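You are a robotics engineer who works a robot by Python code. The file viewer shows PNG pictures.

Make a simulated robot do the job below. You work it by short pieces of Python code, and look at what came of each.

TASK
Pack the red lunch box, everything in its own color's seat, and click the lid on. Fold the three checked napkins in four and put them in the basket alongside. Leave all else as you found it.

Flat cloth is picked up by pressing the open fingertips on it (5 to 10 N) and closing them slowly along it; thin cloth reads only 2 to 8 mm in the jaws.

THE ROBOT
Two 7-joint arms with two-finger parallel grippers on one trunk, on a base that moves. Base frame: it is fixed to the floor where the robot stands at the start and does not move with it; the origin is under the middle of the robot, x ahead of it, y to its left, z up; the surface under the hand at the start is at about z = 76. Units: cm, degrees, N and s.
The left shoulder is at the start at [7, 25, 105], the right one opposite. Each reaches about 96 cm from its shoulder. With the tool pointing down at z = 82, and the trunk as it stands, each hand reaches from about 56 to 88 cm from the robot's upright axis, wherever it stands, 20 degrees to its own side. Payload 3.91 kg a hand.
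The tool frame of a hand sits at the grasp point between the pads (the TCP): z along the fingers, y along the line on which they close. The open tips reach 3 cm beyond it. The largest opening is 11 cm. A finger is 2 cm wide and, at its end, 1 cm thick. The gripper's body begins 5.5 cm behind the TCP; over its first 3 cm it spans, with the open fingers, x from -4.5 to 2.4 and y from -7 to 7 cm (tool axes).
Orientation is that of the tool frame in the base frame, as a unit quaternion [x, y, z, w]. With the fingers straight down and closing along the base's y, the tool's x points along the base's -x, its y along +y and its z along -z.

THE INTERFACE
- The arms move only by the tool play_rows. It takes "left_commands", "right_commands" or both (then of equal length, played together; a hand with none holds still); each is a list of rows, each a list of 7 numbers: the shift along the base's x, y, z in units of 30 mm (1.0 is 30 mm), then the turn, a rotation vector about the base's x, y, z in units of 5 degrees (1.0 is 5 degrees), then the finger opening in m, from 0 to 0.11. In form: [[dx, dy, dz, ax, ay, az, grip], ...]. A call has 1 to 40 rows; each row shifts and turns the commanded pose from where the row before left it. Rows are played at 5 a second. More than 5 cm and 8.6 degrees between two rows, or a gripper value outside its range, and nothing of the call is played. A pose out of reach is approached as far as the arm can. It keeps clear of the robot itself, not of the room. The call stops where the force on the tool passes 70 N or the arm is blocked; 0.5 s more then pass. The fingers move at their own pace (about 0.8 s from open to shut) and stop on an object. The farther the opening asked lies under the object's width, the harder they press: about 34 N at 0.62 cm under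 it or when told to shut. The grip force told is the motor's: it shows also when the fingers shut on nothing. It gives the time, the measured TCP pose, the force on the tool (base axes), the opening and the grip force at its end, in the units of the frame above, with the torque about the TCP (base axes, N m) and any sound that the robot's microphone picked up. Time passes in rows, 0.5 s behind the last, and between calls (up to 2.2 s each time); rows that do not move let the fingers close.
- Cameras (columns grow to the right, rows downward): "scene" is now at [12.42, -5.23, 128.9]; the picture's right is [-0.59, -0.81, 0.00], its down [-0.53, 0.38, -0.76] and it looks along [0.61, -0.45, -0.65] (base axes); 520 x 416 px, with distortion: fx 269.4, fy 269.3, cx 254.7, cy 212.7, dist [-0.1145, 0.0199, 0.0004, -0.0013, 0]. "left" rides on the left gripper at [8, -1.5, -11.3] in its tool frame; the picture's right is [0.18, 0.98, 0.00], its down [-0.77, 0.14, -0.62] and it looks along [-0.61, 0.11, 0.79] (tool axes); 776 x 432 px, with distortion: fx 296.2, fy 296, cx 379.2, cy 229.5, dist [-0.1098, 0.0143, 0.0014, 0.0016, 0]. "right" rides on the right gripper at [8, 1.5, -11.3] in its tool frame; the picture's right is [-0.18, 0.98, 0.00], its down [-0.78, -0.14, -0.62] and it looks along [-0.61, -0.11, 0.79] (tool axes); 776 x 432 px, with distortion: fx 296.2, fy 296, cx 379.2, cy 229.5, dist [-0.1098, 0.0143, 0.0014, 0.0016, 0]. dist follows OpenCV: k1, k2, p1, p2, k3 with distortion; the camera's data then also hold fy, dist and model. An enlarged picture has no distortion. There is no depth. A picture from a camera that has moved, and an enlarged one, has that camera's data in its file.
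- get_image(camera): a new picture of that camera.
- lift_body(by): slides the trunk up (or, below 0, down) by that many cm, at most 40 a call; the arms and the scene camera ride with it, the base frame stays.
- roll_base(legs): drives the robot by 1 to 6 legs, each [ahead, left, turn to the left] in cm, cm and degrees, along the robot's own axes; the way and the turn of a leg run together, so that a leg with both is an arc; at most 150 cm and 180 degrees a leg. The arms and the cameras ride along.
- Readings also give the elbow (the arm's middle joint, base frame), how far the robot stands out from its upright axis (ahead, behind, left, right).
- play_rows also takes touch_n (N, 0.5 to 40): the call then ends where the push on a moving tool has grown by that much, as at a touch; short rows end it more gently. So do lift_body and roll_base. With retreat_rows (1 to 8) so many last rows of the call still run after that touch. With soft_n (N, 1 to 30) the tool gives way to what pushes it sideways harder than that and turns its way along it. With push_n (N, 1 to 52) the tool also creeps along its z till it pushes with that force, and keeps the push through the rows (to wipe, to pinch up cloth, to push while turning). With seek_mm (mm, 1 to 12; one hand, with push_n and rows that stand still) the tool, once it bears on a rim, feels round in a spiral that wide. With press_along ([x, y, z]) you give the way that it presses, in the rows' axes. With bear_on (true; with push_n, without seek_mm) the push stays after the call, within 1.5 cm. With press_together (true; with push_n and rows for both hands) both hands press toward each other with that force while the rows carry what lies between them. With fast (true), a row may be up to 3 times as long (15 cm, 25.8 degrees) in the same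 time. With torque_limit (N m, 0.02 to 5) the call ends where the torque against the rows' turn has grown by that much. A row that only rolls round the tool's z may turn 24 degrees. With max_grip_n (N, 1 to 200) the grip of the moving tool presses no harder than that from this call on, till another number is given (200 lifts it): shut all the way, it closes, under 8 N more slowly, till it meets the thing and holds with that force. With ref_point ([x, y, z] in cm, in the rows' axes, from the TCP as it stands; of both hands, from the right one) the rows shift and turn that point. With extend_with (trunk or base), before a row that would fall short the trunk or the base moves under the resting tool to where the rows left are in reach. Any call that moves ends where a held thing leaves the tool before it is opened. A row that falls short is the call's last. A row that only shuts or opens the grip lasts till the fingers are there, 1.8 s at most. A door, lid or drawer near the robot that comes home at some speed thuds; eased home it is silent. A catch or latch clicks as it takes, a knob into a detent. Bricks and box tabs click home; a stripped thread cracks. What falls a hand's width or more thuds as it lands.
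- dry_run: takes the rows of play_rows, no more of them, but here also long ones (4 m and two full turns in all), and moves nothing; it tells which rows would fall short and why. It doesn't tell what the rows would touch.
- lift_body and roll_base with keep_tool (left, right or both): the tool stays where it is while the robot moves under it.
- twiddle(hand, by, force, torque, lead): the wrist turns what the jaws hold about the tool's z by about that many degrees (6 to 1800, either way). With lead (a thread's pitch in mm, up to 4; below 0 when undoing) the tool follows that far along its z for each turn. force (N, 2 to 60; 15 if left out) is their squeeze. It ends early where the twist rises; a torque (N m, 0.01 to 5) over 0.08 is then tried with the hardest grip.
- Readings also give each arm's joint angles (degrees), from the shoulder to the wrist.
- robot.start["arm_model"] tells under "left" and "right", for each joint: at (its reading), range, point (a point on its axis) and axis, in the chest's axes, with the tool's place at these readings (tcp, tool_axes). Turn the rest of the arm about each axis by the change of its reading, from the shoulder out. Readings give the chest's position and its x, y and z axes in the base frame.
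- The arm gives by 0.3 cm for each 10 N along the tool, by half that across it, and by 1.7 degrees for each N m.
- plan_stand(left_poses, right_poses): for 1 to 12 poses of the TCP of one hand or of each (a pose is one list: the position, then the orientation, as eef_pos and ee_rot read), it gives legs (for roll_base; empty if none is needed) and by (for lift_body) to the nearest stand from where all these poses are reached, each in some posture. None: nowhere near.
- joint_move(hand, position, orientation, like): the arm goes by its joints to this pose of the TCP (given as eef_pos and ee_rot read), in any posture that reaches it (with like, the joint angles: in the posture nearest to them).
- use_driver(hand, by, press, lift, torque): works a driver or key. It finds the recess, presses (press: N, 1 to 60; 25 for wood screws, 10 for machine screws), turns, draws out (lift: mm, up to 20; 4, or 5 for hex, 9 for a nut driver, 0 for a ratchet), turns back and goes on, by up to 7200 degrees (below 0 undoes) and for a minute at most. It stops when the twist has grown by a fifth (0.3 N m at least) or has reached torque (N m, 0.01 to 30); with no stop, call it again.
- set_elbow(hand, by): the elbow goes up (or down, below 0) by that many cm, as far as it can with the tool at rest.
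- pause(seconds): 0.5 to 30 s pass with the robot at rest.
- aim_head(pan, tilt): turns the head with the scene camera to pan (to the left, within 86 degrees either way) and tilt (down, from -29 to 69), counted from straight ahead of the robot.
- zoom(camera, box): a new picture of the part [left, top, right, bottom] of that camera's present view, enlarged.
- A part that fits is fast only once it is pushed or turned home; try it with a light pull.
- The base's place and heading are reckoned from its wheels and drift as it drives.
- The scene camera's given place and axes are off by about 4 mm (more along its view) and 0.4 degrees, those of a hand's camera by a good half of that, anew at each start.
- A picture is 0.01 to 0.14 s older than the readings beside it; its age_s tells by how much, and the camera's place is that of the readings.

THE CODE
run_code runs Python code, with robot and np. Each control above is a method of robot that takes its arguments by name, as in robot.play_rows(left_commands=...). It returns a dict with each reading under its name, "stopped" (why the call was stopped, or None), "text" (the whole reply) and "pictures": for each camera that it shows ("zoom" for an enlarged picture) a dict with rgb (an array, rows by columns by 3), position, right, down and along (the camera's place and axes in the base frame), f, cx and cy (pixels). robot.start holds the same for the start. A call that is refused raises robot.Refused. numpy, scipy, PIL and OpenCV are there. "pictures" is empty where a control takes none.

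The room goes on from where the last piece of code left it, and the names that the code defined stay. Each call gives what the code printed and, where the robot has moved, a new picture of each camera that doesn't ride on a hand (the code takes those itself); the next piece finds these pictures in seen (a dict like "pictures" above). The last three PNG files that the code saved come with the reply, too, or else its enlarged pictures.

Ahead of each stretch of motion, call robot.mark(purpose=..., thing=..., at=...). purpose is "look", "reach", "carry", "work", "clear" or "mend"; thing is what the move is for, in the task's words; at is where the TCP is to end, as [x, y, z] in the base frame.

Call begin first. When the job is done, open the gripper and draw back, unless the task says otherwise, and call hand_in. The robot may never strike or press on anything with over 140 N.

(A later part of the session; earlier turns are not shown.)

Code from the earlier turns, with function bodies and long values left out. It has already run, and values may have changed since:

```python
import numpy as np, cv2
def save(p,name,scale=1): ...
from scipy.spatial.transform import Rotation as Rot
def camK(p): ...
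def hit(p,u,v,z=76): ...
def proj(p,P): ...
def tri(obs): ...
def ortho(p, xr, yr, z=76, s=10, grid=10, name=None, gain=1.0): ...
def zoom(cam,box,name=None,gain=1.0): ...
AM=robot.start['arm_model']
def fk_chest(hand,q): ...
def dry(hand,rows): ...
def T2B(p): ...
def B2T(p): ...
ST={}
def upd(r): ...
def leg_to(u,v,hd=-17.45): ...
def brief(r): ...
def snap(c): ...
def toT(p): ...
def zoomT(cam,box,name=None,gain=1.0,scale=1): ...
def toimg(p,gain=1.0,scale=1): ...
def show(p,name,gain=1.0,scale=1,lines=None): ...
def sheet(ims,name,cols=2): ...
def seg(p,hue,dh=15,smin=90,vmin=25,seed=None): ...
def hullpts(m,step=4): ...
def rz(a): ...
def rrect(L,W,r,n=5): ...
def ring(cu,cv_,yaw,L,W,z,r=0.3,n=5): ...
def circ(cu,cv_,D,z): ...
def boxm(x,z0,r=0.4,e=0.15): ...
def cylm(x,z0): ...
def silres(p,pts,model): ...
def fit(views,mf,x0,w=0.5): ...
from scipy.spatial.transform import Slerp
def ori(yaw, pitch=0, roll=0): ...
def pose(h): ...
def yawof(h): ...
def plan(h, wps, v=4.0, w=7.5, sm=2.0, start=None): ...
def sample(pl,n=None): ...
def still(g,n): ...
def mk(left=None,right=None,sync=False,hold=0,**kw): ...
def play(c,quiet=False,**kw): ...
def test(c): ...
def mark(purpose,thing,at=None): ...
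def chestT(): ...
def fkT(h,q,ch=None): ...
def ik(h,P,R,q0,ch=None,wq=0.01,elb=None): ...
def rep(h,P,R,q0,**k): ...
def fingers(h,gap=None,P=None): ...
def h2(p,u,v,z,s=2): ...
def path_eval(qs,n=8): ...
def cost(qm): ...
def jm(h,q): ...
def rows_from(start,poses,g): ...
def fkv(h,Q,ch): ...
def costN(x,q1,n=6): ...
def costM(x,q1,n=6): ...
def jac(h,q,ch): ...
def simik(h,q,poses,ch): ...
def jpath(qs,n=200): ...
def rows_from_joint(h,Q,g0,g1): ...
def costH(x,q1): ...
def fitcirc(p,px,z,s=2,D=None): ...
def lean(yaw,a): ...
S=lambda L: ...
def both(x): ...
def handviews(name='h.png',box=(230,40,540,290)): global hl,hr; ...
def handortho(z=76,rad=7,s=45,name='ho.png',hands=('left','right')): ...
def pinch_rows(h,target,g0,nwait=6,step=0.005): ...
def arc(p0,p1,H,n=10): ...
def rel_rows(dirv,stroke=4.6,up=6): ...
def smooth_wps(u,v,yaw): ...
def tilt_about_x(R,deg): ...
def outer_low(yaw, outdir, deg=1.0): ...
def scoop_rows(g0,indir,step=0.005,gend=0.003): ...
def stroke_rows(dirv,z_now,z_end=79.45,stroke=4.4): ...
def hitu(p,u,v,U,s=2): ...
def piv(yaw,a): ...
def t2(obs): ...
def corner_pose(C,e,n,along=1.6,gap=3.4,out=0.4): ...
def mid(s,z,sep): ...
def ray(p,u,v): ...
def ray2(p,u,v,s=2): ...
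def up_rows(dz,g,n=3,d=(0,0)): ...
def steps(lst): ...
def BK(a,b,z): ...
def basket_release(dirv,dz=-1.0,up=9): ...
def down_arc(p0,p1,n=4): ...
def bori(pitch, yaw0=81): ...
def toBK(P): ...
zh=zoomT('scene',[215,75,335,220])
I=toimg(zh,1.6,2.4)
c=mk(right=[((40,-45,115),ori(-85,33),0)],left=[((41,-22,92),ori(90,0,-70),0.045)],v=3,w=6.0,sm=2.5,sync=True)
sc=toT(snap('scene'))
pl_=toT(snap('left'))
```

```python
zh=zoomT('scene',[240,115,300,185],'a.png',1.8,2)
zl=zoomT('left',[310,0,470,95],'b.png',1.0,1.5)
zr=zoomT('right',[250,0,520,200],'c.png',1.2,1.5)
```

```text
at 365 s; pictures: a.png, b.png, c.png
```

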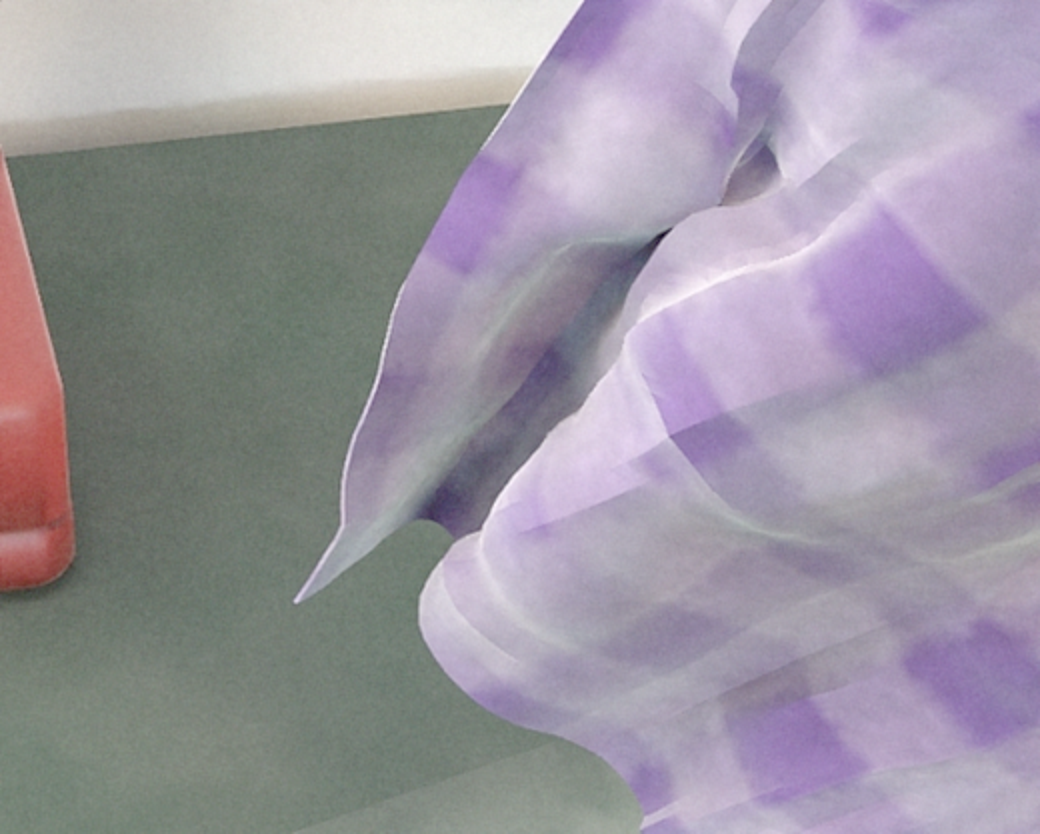

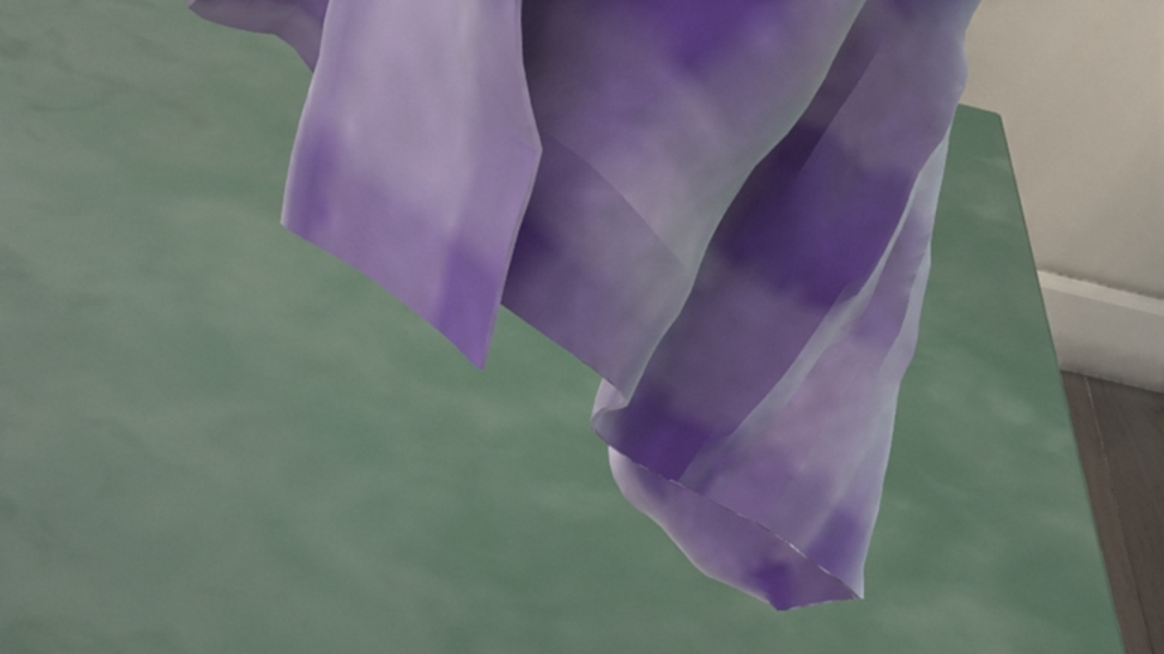

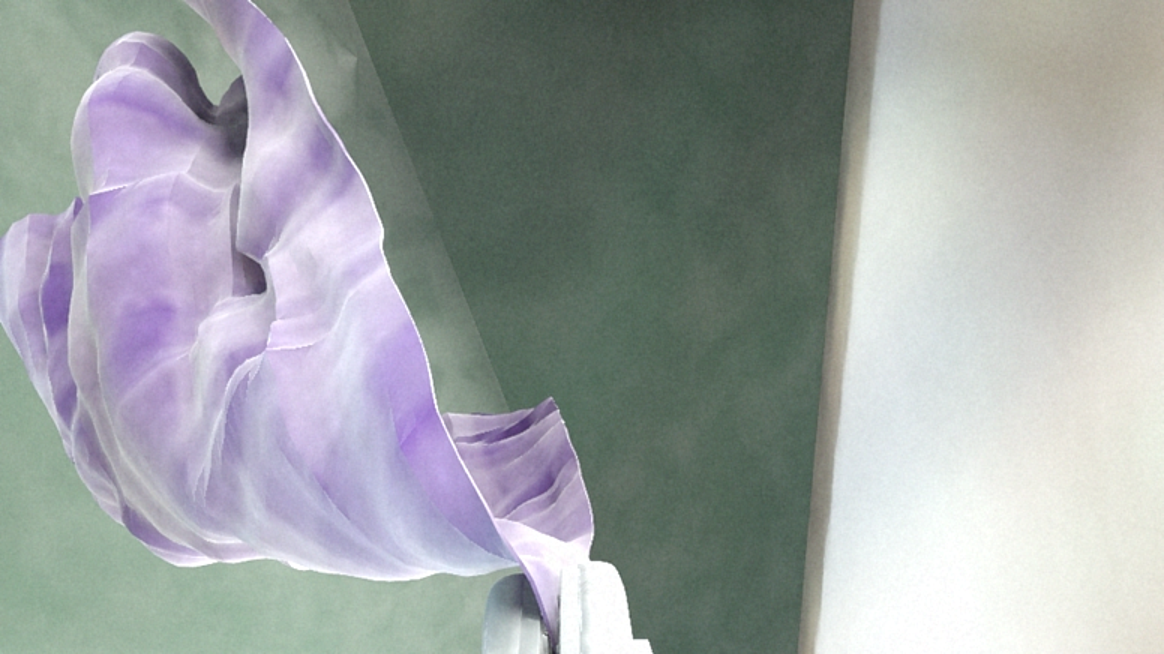

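```python
O,e=t2([(zh,296,602,2),(zl,483,369,1.5)]); print('O',O,e, np.linalg.norm(O-np.array([41.66,-45.17,112.5])))
K1,e=t2([(zh,343,525,2),(zl,541,150,1.5)]); print('edge1 kink',K1,e)
for px in [(385,535),(405,522),(420,519)]:
    print('edge3',t2([(zh,*px,2),(zl,282,224,1.5)]))
print('lobe',t2([(zh,420,610,2),(zl,628,402,1.5)]))
```

```text
O [ 42.28 -33.41  93.74] [0.33 0.33] 22.14993453714932
edge1 kink [ 42.02 -34.18  95.5 ] [0.34 0.34]
edge3 (array([ 44.54, -35.54,  93.51]), array([0.59, 0.59]))
edge3 (array([ 44.65, -35.92,  93.48]), array([0.44, 0.44]))
edge3 (array([ 44.71, -36.21,  93.4 ]), array([0.39, 0.39]))
lobe (array([ 40.91, -35.15,  93.52]), array([0.34, 0.34]))
at 365 s; pictures: none, as the robot has not moved
```

```python
print(AM['left']['range'],AM['right']['range'])
def simpath(h,wps,n=14):
    pl=plan(h,wps); T=pl['T']; sl=Slerp(T,pl['R'])
    poses=[(np.array([np.interp(t,T,pl['P'][:,k]) for k in range(3)]),sl(t).as_matrix()) for t in np.linspace(0,T[-1],n)]
    return simik(h,ST[h+'_joint angles'],poses,chestT())
for yawd,dn in [(41,10),(41,25),(30,20),(41,35)]:
    Rg=rz(yawd)@ori(90,0,-90+dn); Pg=np.array([42.4,-34.2,95.3])
    o=simpath('left',[(Pg-Rg[:,2]*9,Rg),(Pg-Rg[:,2]*1.2,Rg)])
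    print(yawd,dn,[q[0][4:].round(0).tolist() for q in o[::3]+[o[-1]]])
```

```text
[[-66.0, 170.0], [-23.0, 147.0], [-147.0, 147.0], [2.0, 144.0], [-164.0, 164.0], [-115.0, 115.0], [-172.0, 172.0]] [[-66.0, 170.0], [-23.0, 147.0], [-147.0, 147.0], [2.0, 144.0], [-164.0, 164.0], [-115.0, 115.0], [-172.0, 172.0]]
41 10 [[-67.0, 46.0, -44.0], [-89.0, 29.0, -17.0], [-131.0, 33.0, 23.0], [-157.0, 50.0, 39.0], [-163.0, 52.0, 40.0], [-163.0, 50.0, 39.0]]
41 25 [[-67.0, 46.0, -44.0], [-90.0, 34.0, -12.0], [-122.0, 40.0, 26.0], [-140.0, 59.0, 46.0], [-145.0, 60.0, 48.0], [-147.0, 59.0, 47.0]]
30 20 [[-67.0, 46.0, -44.0], [-84.0, 34.0, -21.0], [-113.0, 34.0, 13.0], [-133.0, 46.0, 34.0], [-137.0, 45.0, 34.0], [-138.0, 44.0, 33.0]]
41 35 [[-67.0, 46.0, -44.0], [-90.0, 37.0, -10.0], [-115.0, 45.0, 25.0], [-126.0, 62.0, 46.0], [-132.0, 64.0, 49.0], [-133.0, 62.0, 48.0]]
at 365 s; pictures: none, as the robot has not moved
```

```python
Rg=rz(35)@ori(90,0,-65); Pg=np.array([42.45,-34.1,95.3])
P0=Pg-Rg[:,2]*8
mark('reach','purple checked napkin',Pg)
c=mk(left=[(P0,Rg,0.024)],v=2.5,w=5,sm=2)
if test(c):
    play(c)
    zh=zoomT('scene',[225,115,300,185],'a.png',1.8,2)
    zl=zoomT('left',[280,40,480,230],'b.png',1.0,1.8)
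```

```text
10 rows: every row is in reach
t 367.7 stopped: None
left T [ 38.26 -28.21  98.74] F [0.0, 0.5, 0.4] tq [0.02, 0.02, -0.05] gap 2.37 gf 0.1 q [70.7, 31.1, -66.6, 125.9, -135.4, 56.3, 40.6]
right T [ 40.02 -45.19 115.02] F [-0.8, 0.1, -1.3] tq [-0.05, -0.17, 0.05] gap 0.18 gf 33.7 q [108.9, 48.1, -69.7, 115.0, 85.0, -102.9, 149.6]
left joints allow a turn about the tool's z of: [270.0, -180.0]
at 368 s; pictures: scene, a.png, b.png
```

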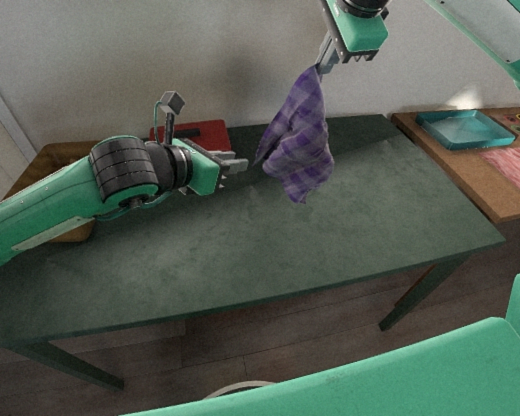

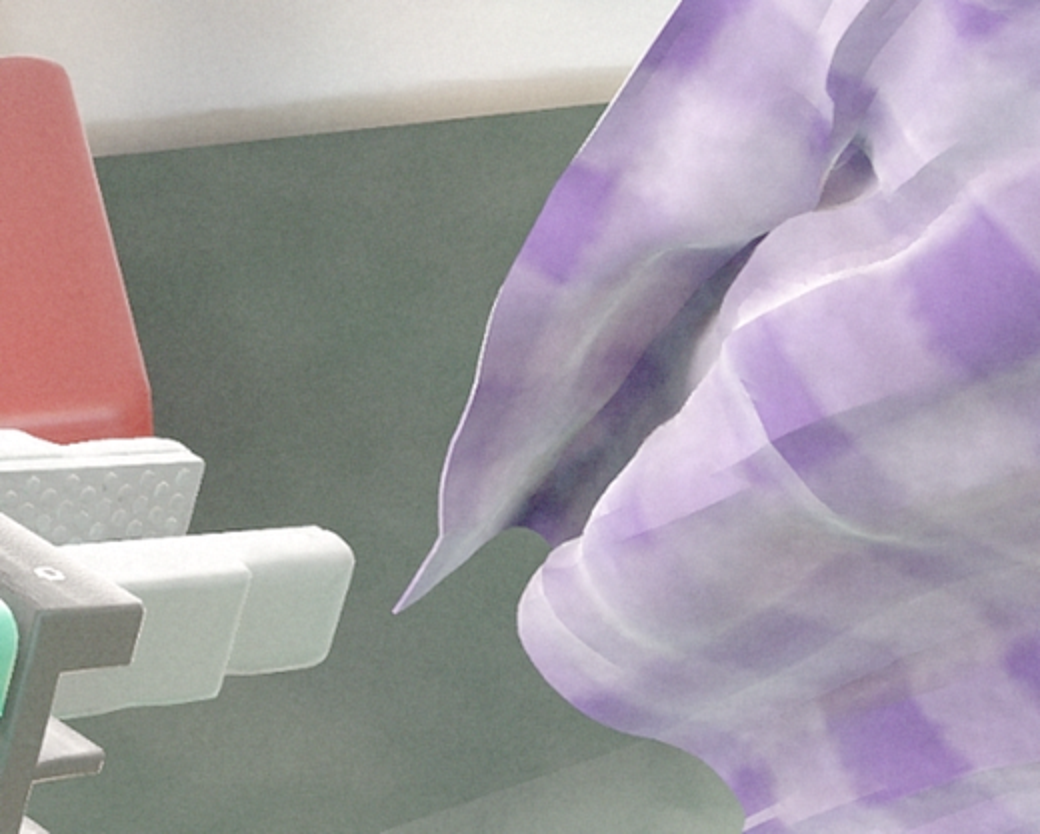

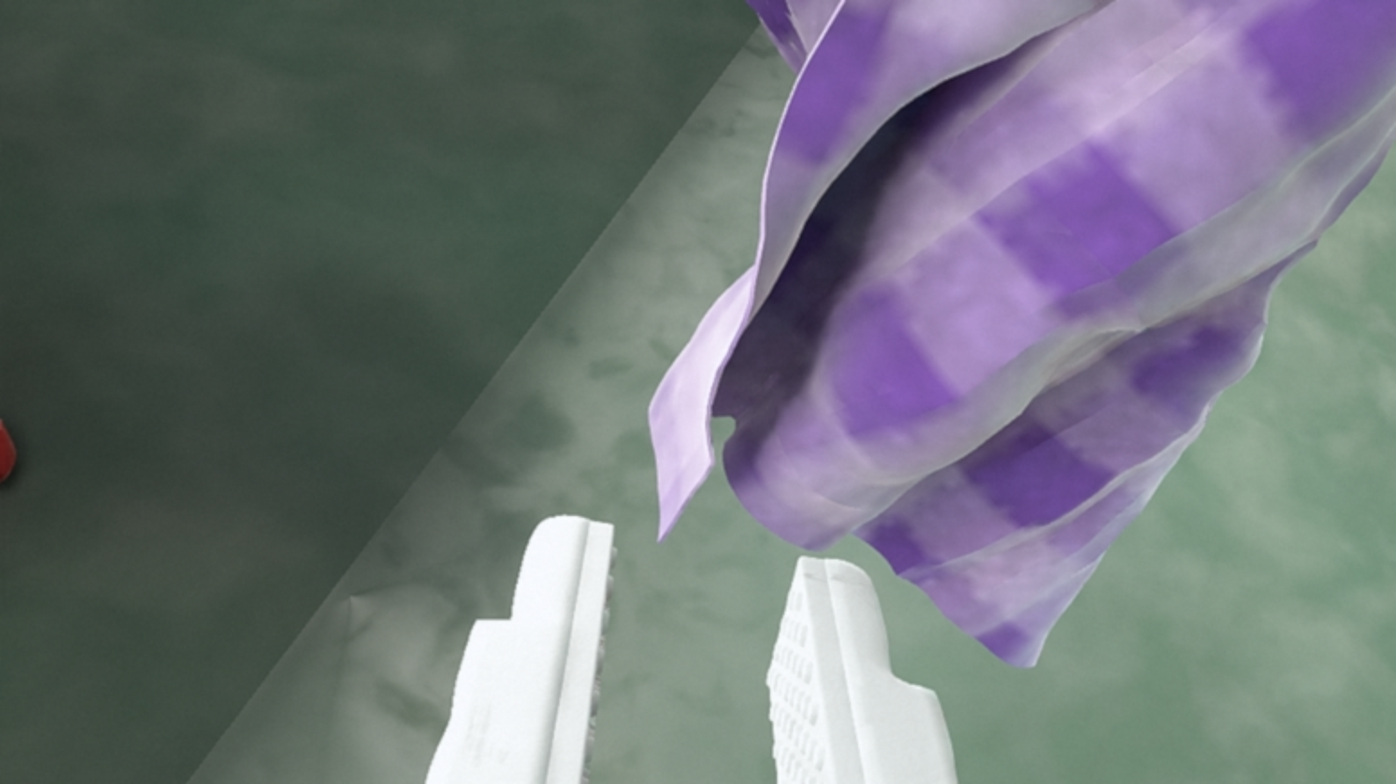

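```python
p,R=pose('left')
def tool(X): return (R.T@(np.array(X)-p)).round(2)
for nm,a_,b_ in [('O',(394,613),(661,541)),('kink',(440,535),(713,462)),('e3',(505,528),(649,413)),('edge dark top',(562,178),(838,8)),('kink2',(500,292),(762,235)),('lobe',(520,610),(735,490)),('lobe2',(580,540),(760,465))]:
    X,e=t2([(zh,*a_,2),(zl,*b_,1.8)]); print(nm,X,e,'tool',tool(X))
# check on the fingertips themselves
for nm,a_,b_ in [('far finger top corner',(203,461),(613,524))]:
    X,e=t2([(zh,*a_,2),(zl,*b_,1.8)]); print(nm,X,e,'tool',tool(X))
```

```text
O [ 42.67 -33.82  93.07] [0.34 0.34] tool [-2.16 -0.41  8.85]
kink [ 42.38 -34.57  94.92] [0.36 0.36] tool [-0.29  0.26  8.48]
e3 [ 45.08 -36.38  92.81] [0.36 0.36] tool [-0.94 -0.92 12.12]
edge dark top [ 43.16 -36.64 101.45] [0.61 0.61] tool [6.54 0.81 7.69]
kink2 [ 43.06 -35.59  99.  ] [0.15 0.15] tool [3.93 0.29 7.88]
lobe [ 42.54 -36.08  92.88] [0.33 0.33] tool [-1.59  0.99 10.54]
lobe2 [ 42.59 -36.89  93.72] [0.18 0.18] tool [-0.53  1.41 10.82]
far finger top corner [ 41.5  -30.39  97.62] [0.29 0.29] tool [ 0.51 -1.41  3.78]
at 368 s; pictures: none, as the robot has not moved
```

```python
P1=p+R@np.array([-0.35,0.05,5.9])
c=mk(left=[(P1,None,0.022)],v=1.5,sm=1.5)
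play(c,quiet=True)
zh=zoomT('scene',[225,115,300,185],'a.png',1.8,2)
zl=zoomT('left',[310,100,470,250],'b.png',0.9,1.6)
```

```text
at 369 s; pictures: scene, a.png, b.png
```

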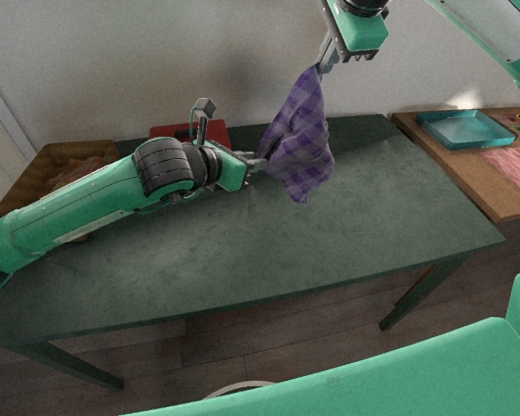

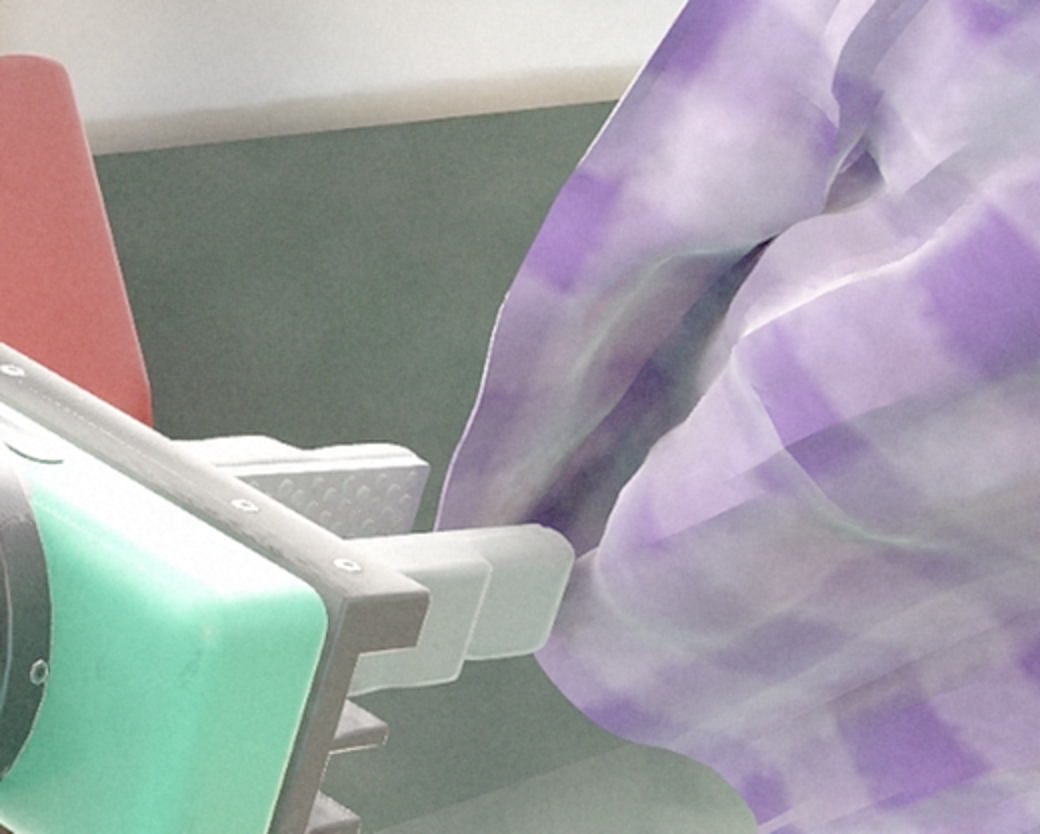

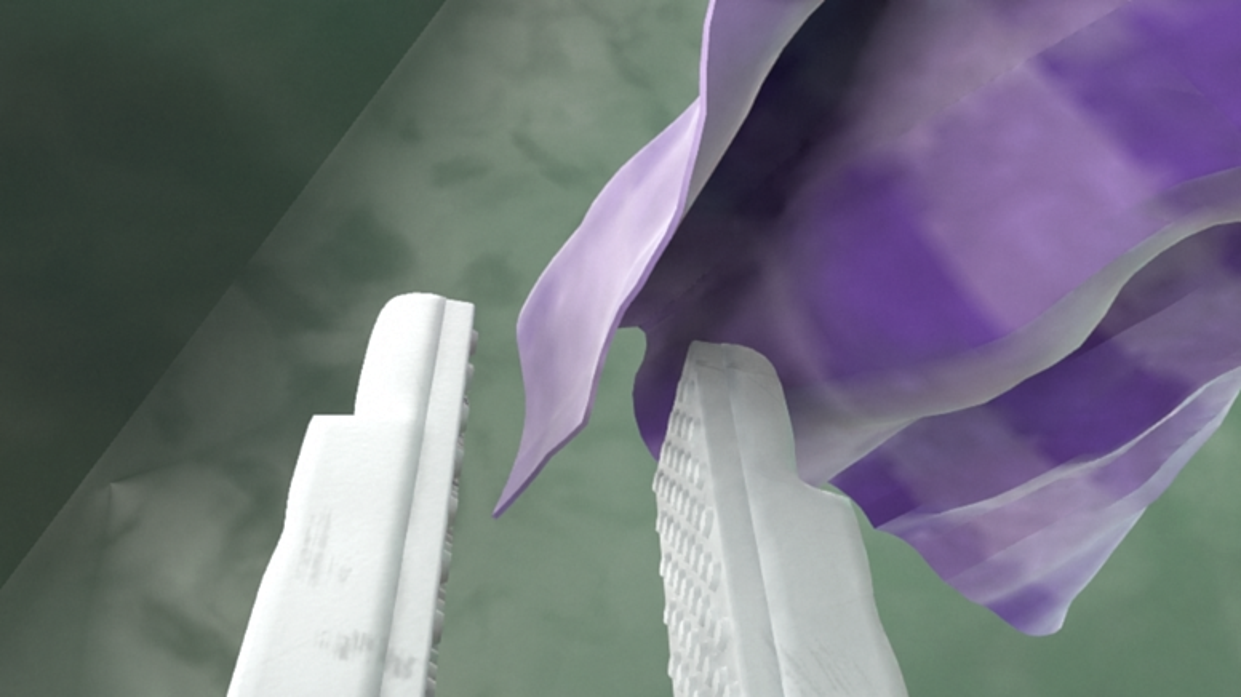

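```python
mark('work','purple checked napkin',pose('left')[0]+R[:,2]*0.7)
dz=R[:,2]; dy=R[:,1]
R_=steps([(*(-dy*0.1),0.014),(*(dz*0.4-dy*0.05),0.012),(*(dz*0.35),0.012),(0,0,0,0.004),(0,0,0,0),(0,0,0,0)])
play({'left_commands':R_})
zh=zoomT('scene',[225,115,300,185],'a.png',1.8,2)
zl=zoomT('left',[310,100,470,250],'b.png',0.9,1.6)
```

```text
t 375.9 stopped: None
left T [ 41.67 -33.02  95.61] F [-0.1, 0.4, 0.6] tq [0.06, 0.03, -0.04] gap 0.18 gf 2.7 q [69.1, 24.0, -69.8, 116.9, -140.5, 53.6, 39.6]
right T [ 40.02 -45.21 115.02] F [-0.6, 0.1, -1.7] tq [-0.05, -0.18, 0.05] gap 0.18 gf 34.0 q [109.0, 48.1, -69.7, 115.0, 85.0, -103.0, 149.6]
left joints allow a turn about the tool's z of: [270.0, -170.0]
at 376 s; pictures: scene, a.png, b.png
```

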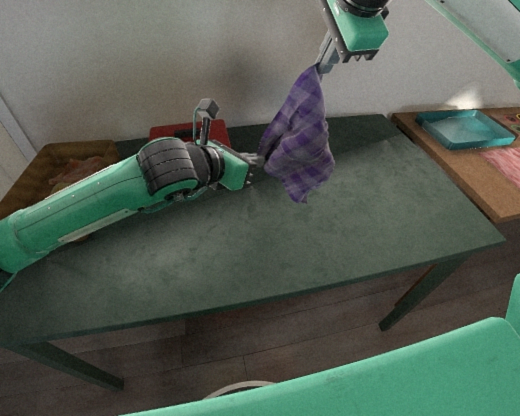

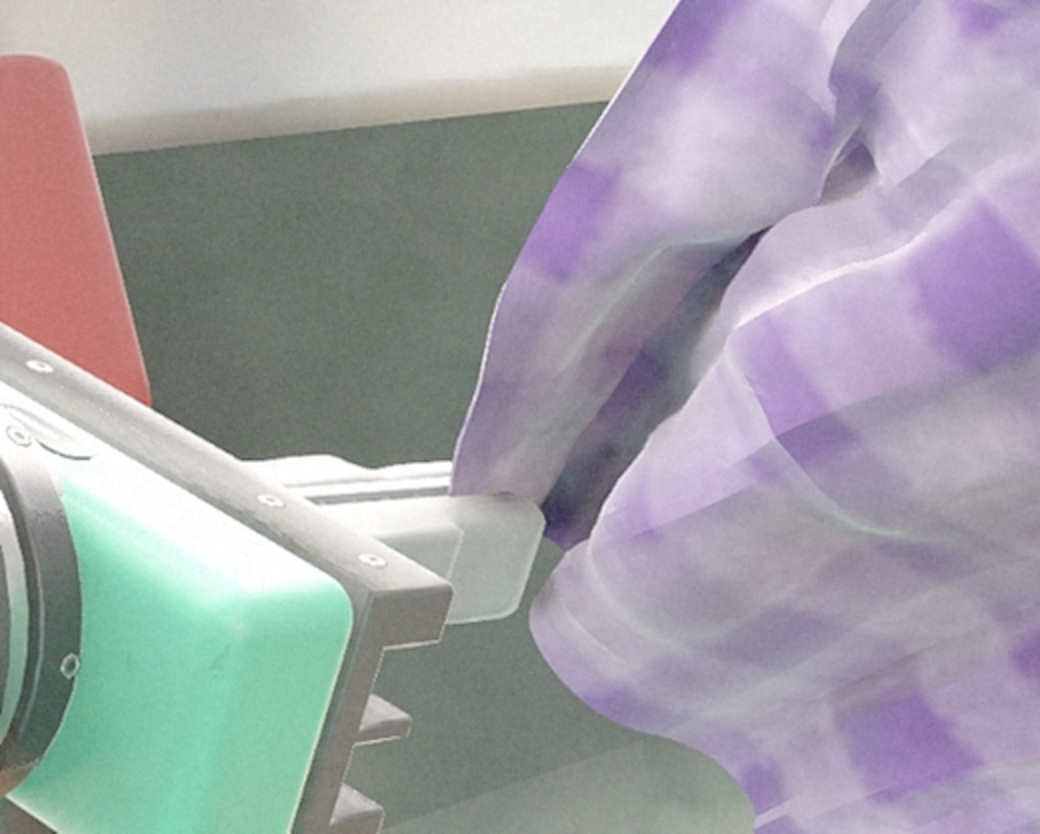

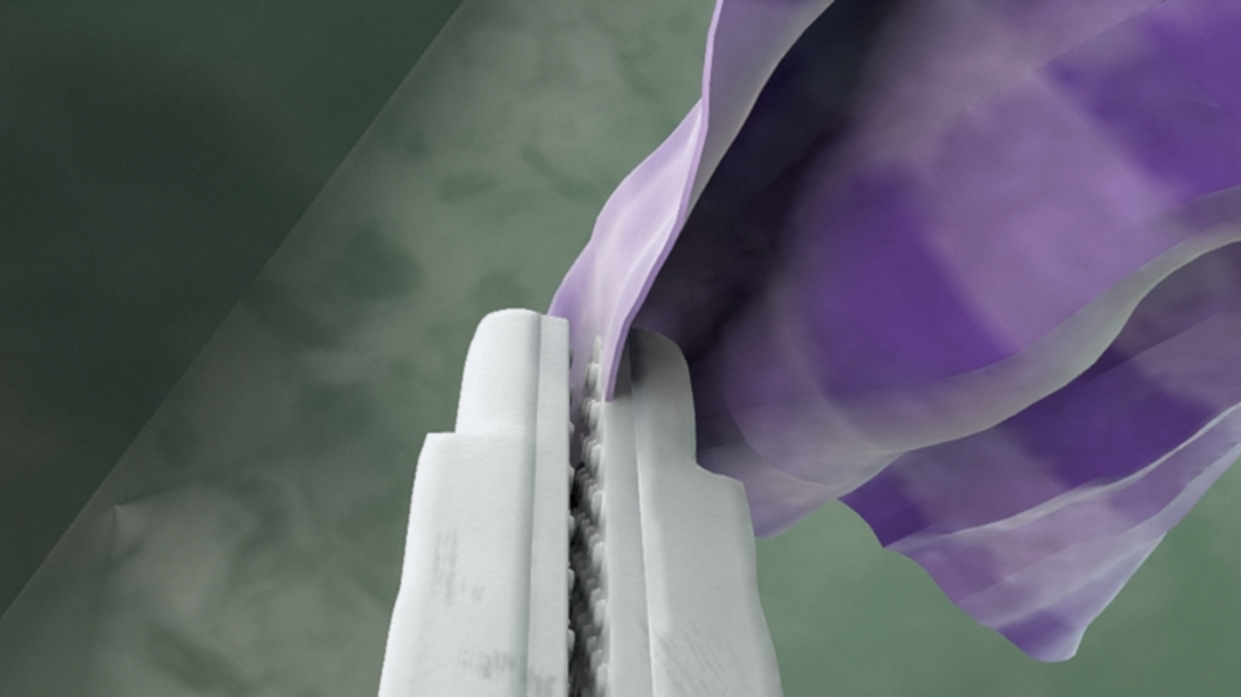

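```python
pL,RL=pose('left');pR,RR=pose('right')
gL=pL+RL[:,2]*2.3; gR=pR+RR[:,2]*2.4; print(gL,gR,np.linalg.norm(gL-gR))
RL1=ori(90,12,-8); RR1=ori(-90,12,8); cen1=np.array([33,-40,103.])
sL=Slerp([0,1],Rot.from_matrix([RL,RL1])); sR=Slerp([0,1],Rot.from_matrix([RR,RR1]))
d0=(gL-gR); l0=np.linalg.norm(d0); d0/=l0; d1=np.array([0,1.,0]); ax=np.cross(d0,d1); an=np.arcsin(np.linalg.norm(ax)); ax/=np.linalg.norm(ax)
Lw=[];Rw=[]
for s in np.linspace(0,1,7)[1:]:
    dd=Rot.from_rotvec(ax*an*s).apply(d0); l=l0+(22.2-l0)*s; cen=(1-s)*(gL+gR)/2+s*cen1
    a=sL(s).as_matrix(); b=sR(s).as_matrix()
    Lw.append((cen+dd*l/2-a[:,2]*2.3,a,0)); Rw.append((cen-dd*l/2-b[:,2]*2.4,b,0))
c=mk(left=Lw,right=Rw,v=1.5,w=4.5,sync=True)
ok=test(c)
def track(h,c,off):
    p,R=pose(h); out=[]
    for r in c[h+'_commands']:
        p=p+B2T(np.array(r[:3])*3); R=Rot.from_rotvec(np.radians(B2T(np.array(r[3:6])*5))).as_matrix()@R; out.append(p+R@np.array(off))
    return np.array(out)
print(np.linalg.norm(track('left',c,(0,0,2.3))-track('right',c,(0,0,2.4)),axis=1).round(1))
print('cams',np.linalg.norm(track('left',c,(8,-1.5,-11.3))-track('right',c,(8,1.5,-11.3)),axis=1).round(1))
```

```text
[ 42.87663795 -34.72907412  94.64669902] [ 41.32983566 -45.2305106  113.00971475] 21.21021245513121
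17 rows: every row is in reach
[21.2 21.2 21.2 21.3 21.4 21.4 21.5 21.6 21.6 21.7 21.8 21.8 21.9 22.
 22.1 22.2 22.2]
cams [20.5 20.  19.4 18.9 18.3 17.7 17.  16.3 15.6 14.8 14.  13.2 12.4 11.6
 10.8 10.3 10.2]
at 376 s; pictures: scene
```

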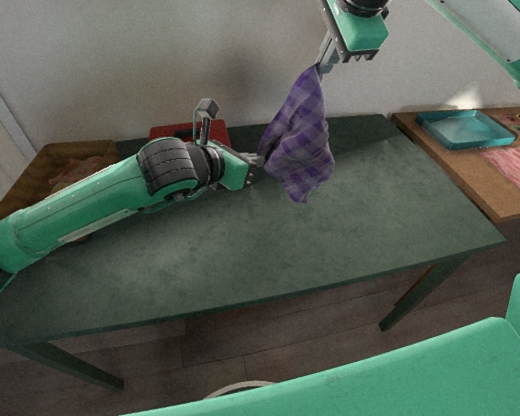

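```python
mark('work','purple checked napkin',Lw[-1][0])
play(c)
sc=toT(snap('scene')); show(sc,'a.png',1.2,2)
zh=zoomT('scene',[200,130,400,290],'b.png',1.5,2)
handviews('h.png',(130,0,640,330))
```

```text
t 380.4 stopped: None
left T [ 32.56 -28.55 105.25] F [-0.1, 0.1, 0.2] tq [-0.02, -0.01, -0.02] gap 0.18 gf 2.2 q [103.2, 14.6, -74.6, 107.7, -84.7, 96.8, 4.2]
right T [ 32.47 -51.26 105.37] F [0.3, 0.0, -1.5] tq [0.03, -0.06, 0.02] gap 0.18 gf 34.0 q [99.9, 64.1, -68.8, 122.7, 104.1, -99.7, 150.6]
left joints allow a turn about the tool's z of: [170.0, -170.0]
right joints allow a turn about the tool's z of: [20.0, -320.0]
at 380 s; pictures: scene, a.png, b.png, h.png
```

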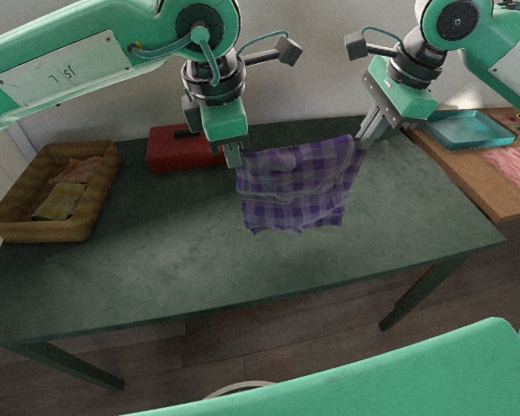

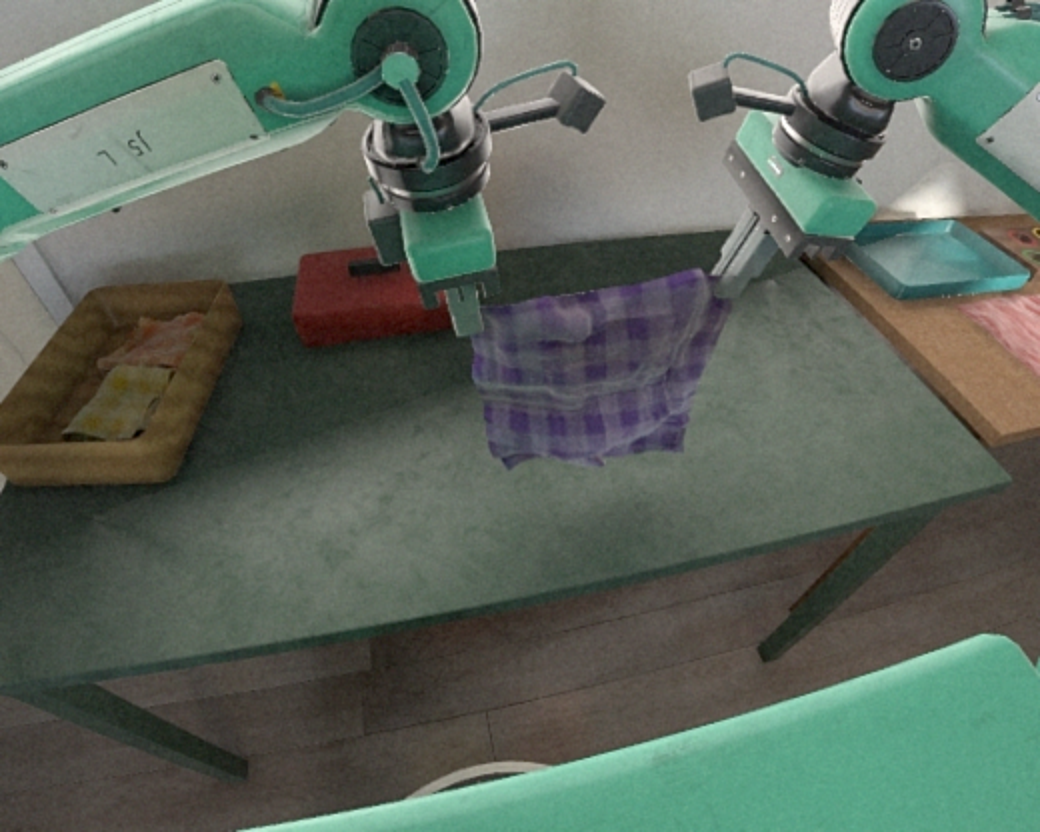

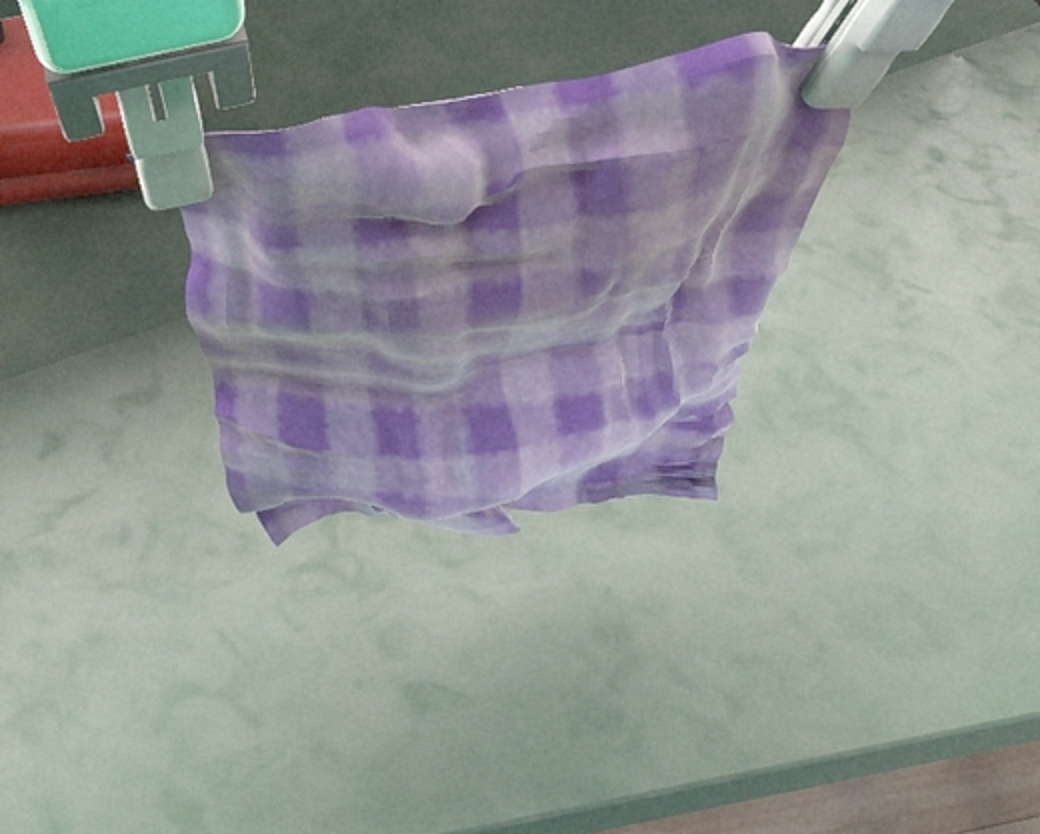

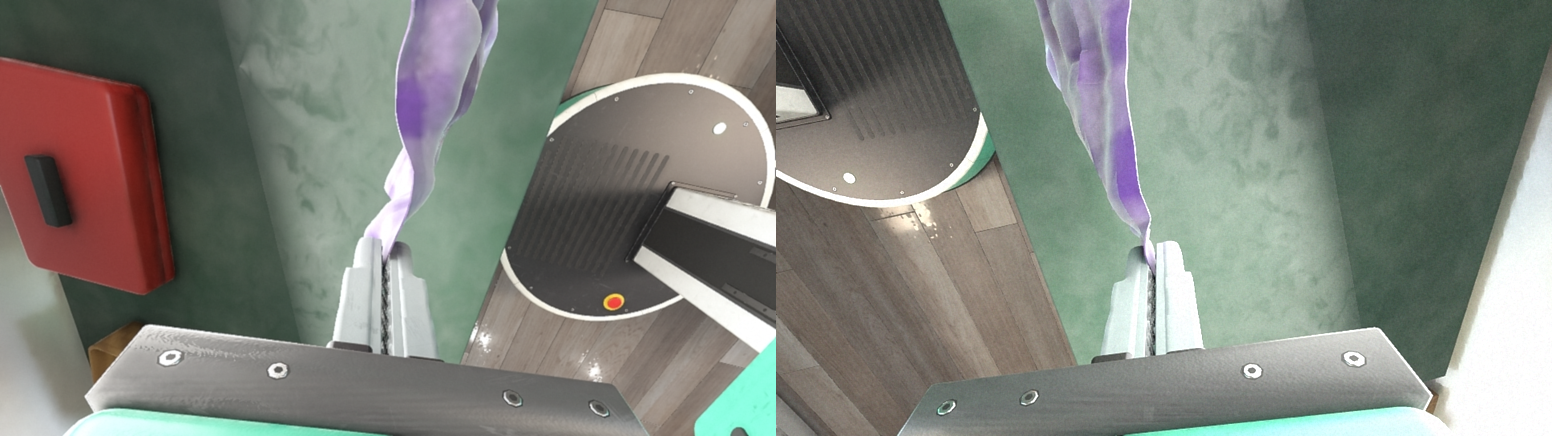

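```python
zh2=zoomT('scene',[235,180,355,250],'a.png',1.7,2)
zl=zoomT('left',[340,0,480,130],'b.png',0.9,1.5)
zr=zoomT('right',[270,0,410,130],'c.png',1.0,1.5)
for nm,px in dict(LL=(277,545),Lk=(240,512),mid=(518,531),LR=(717,498)).items():
    o,dd=ray2(zh,*px); print(nm,[(o+dd*(uu-o[0])/dd[0]).round(1) for uu in (30,32,34,36)])
```

```text
LL [array([ 30. , -31.5,  85.8]), array([ 32. , -31.9,  83.1]), array([ 34. , -32.4,  80.3]), array([ 36. , -32.8,  77.6])]
Lk [array([ 30. , -30.1,  88.2]), array([ 32. , -30.4,  85.7]), array([ 34. , -30.7,  83.1]), array([ 36. , -31.1,  80.6])]
mid [array([ 30. , -41.7,  83.9]), array([ 32. , -42.8,  81.1]), array([ 34. , -43.9,  78.2]), array([ 36. , -44.9,  75.4])]
LR [array([ 30. , -50.6,  83.8]), array([ 32. , -52.2,  81. ]), array([ 34. , -53.8,  78.1]), array([ 36. , -55.5,  75.3])]
at 380 s; pictures: a.png, b.png, c.png
```

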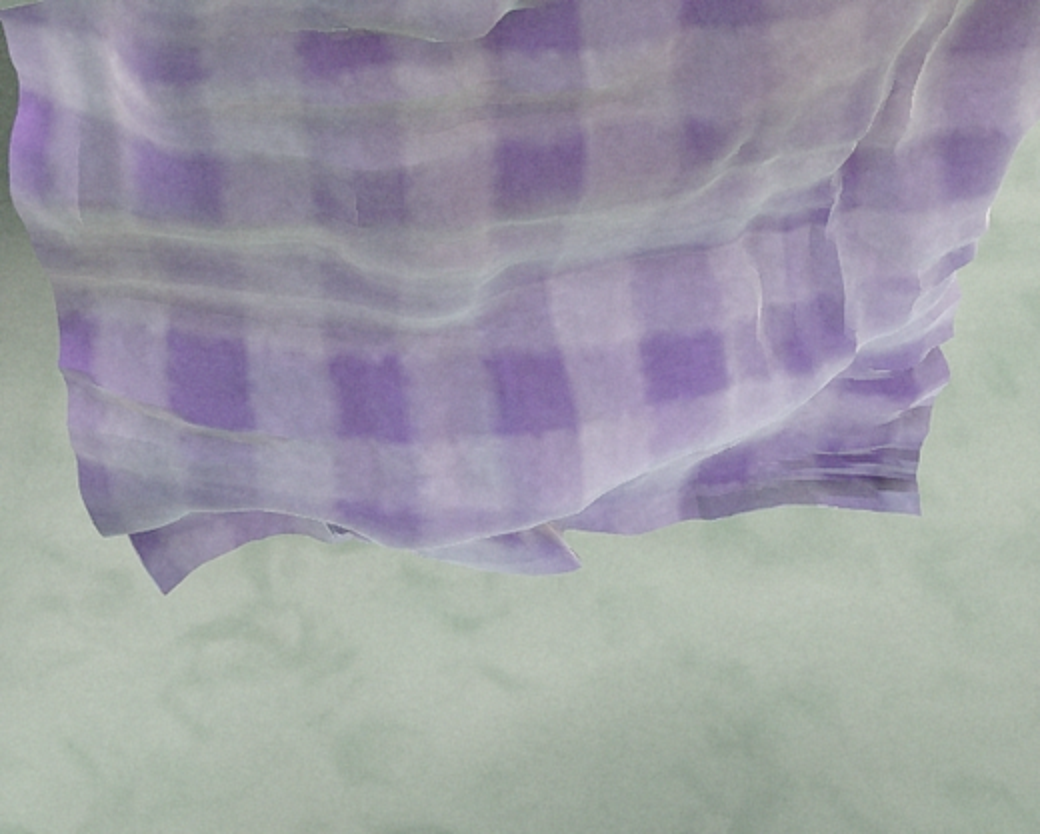

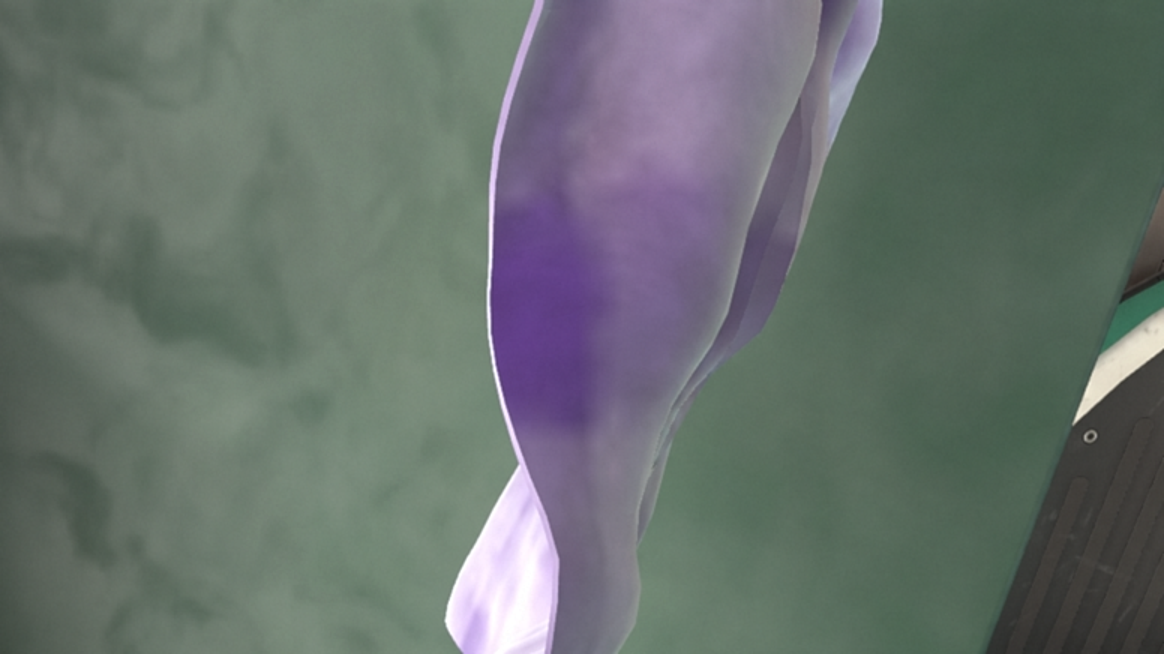

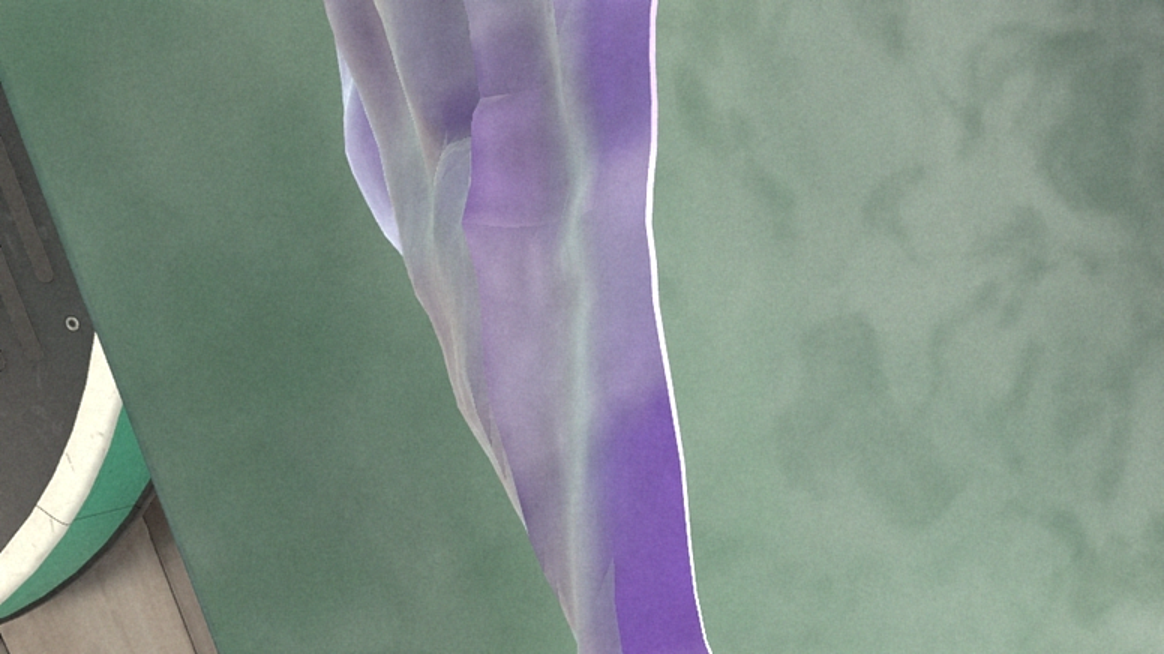

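```python
Lw=[];Rw=[]
for u,z,pit,sep in[(29.5,101.3,10,0.1),(31.5,97.5,8,0.2),(38,90.5,4,0.3),(45,84.5,0,0.3),(50,81.8,0,0.3),(55,81.0,0,0.3)]:
    Lw.append(((u,-28.55+sep,z),ori(90,pit,-7),0)); Rw.append(((u,-51.26-sep,z),ori(-90,pit,7),0))
c=mk(left=Lw,right=Rw,v=2.2,sync=True)
if test(c):
    mark('work','purple checked napkin',Lw[-1][0])
    r=play(c)
    zh=zoomT('scene',[210,150,380,290],'a.png',1.2,2)
    ortho(zh,(26,60),(-58,-22),z=76.3,s=26,grid=2,name='b.png',gain=1.1)
    pl_=toT(snap('left'));pr_=toT(snap('right'))
    sheet([ortho(pl_,(28,60),(-42,-22),z=76.3,s=26,grid=2),ortho(pr_,(28,60),(-58,-38),z=76.3,s=26,grid=2)],'c.png')
```

```text
20 rows: every row is in reach
t 384.9 stopped: None
left T [ 55.04 -28.26  81.01] F [-0.2, 0.1, 0.4] tq [-0.02, -0.03, 0.02] gap 0.18 gf 1.8 q [83.7, 6.0, -86.9, 62.6, -93.1, 83.3, -34.1]
right T [ 55.08 -51.54  81.04] F [0.2, 0.1, -1.2] tq [0.01, -0.03, 0.01] gap 0.18 gf 34.0 q [80.8, 42.1, -82.4, 78.2, 88.4, -85.8, 125.6]
left joints allow a turn about the tool's z of: [130.0, -210.0]
right joints allow a turn about the tool's z of: [40.0, -290.0]
at 385 s; pictures: scene, a.png, b.png, c.png
```

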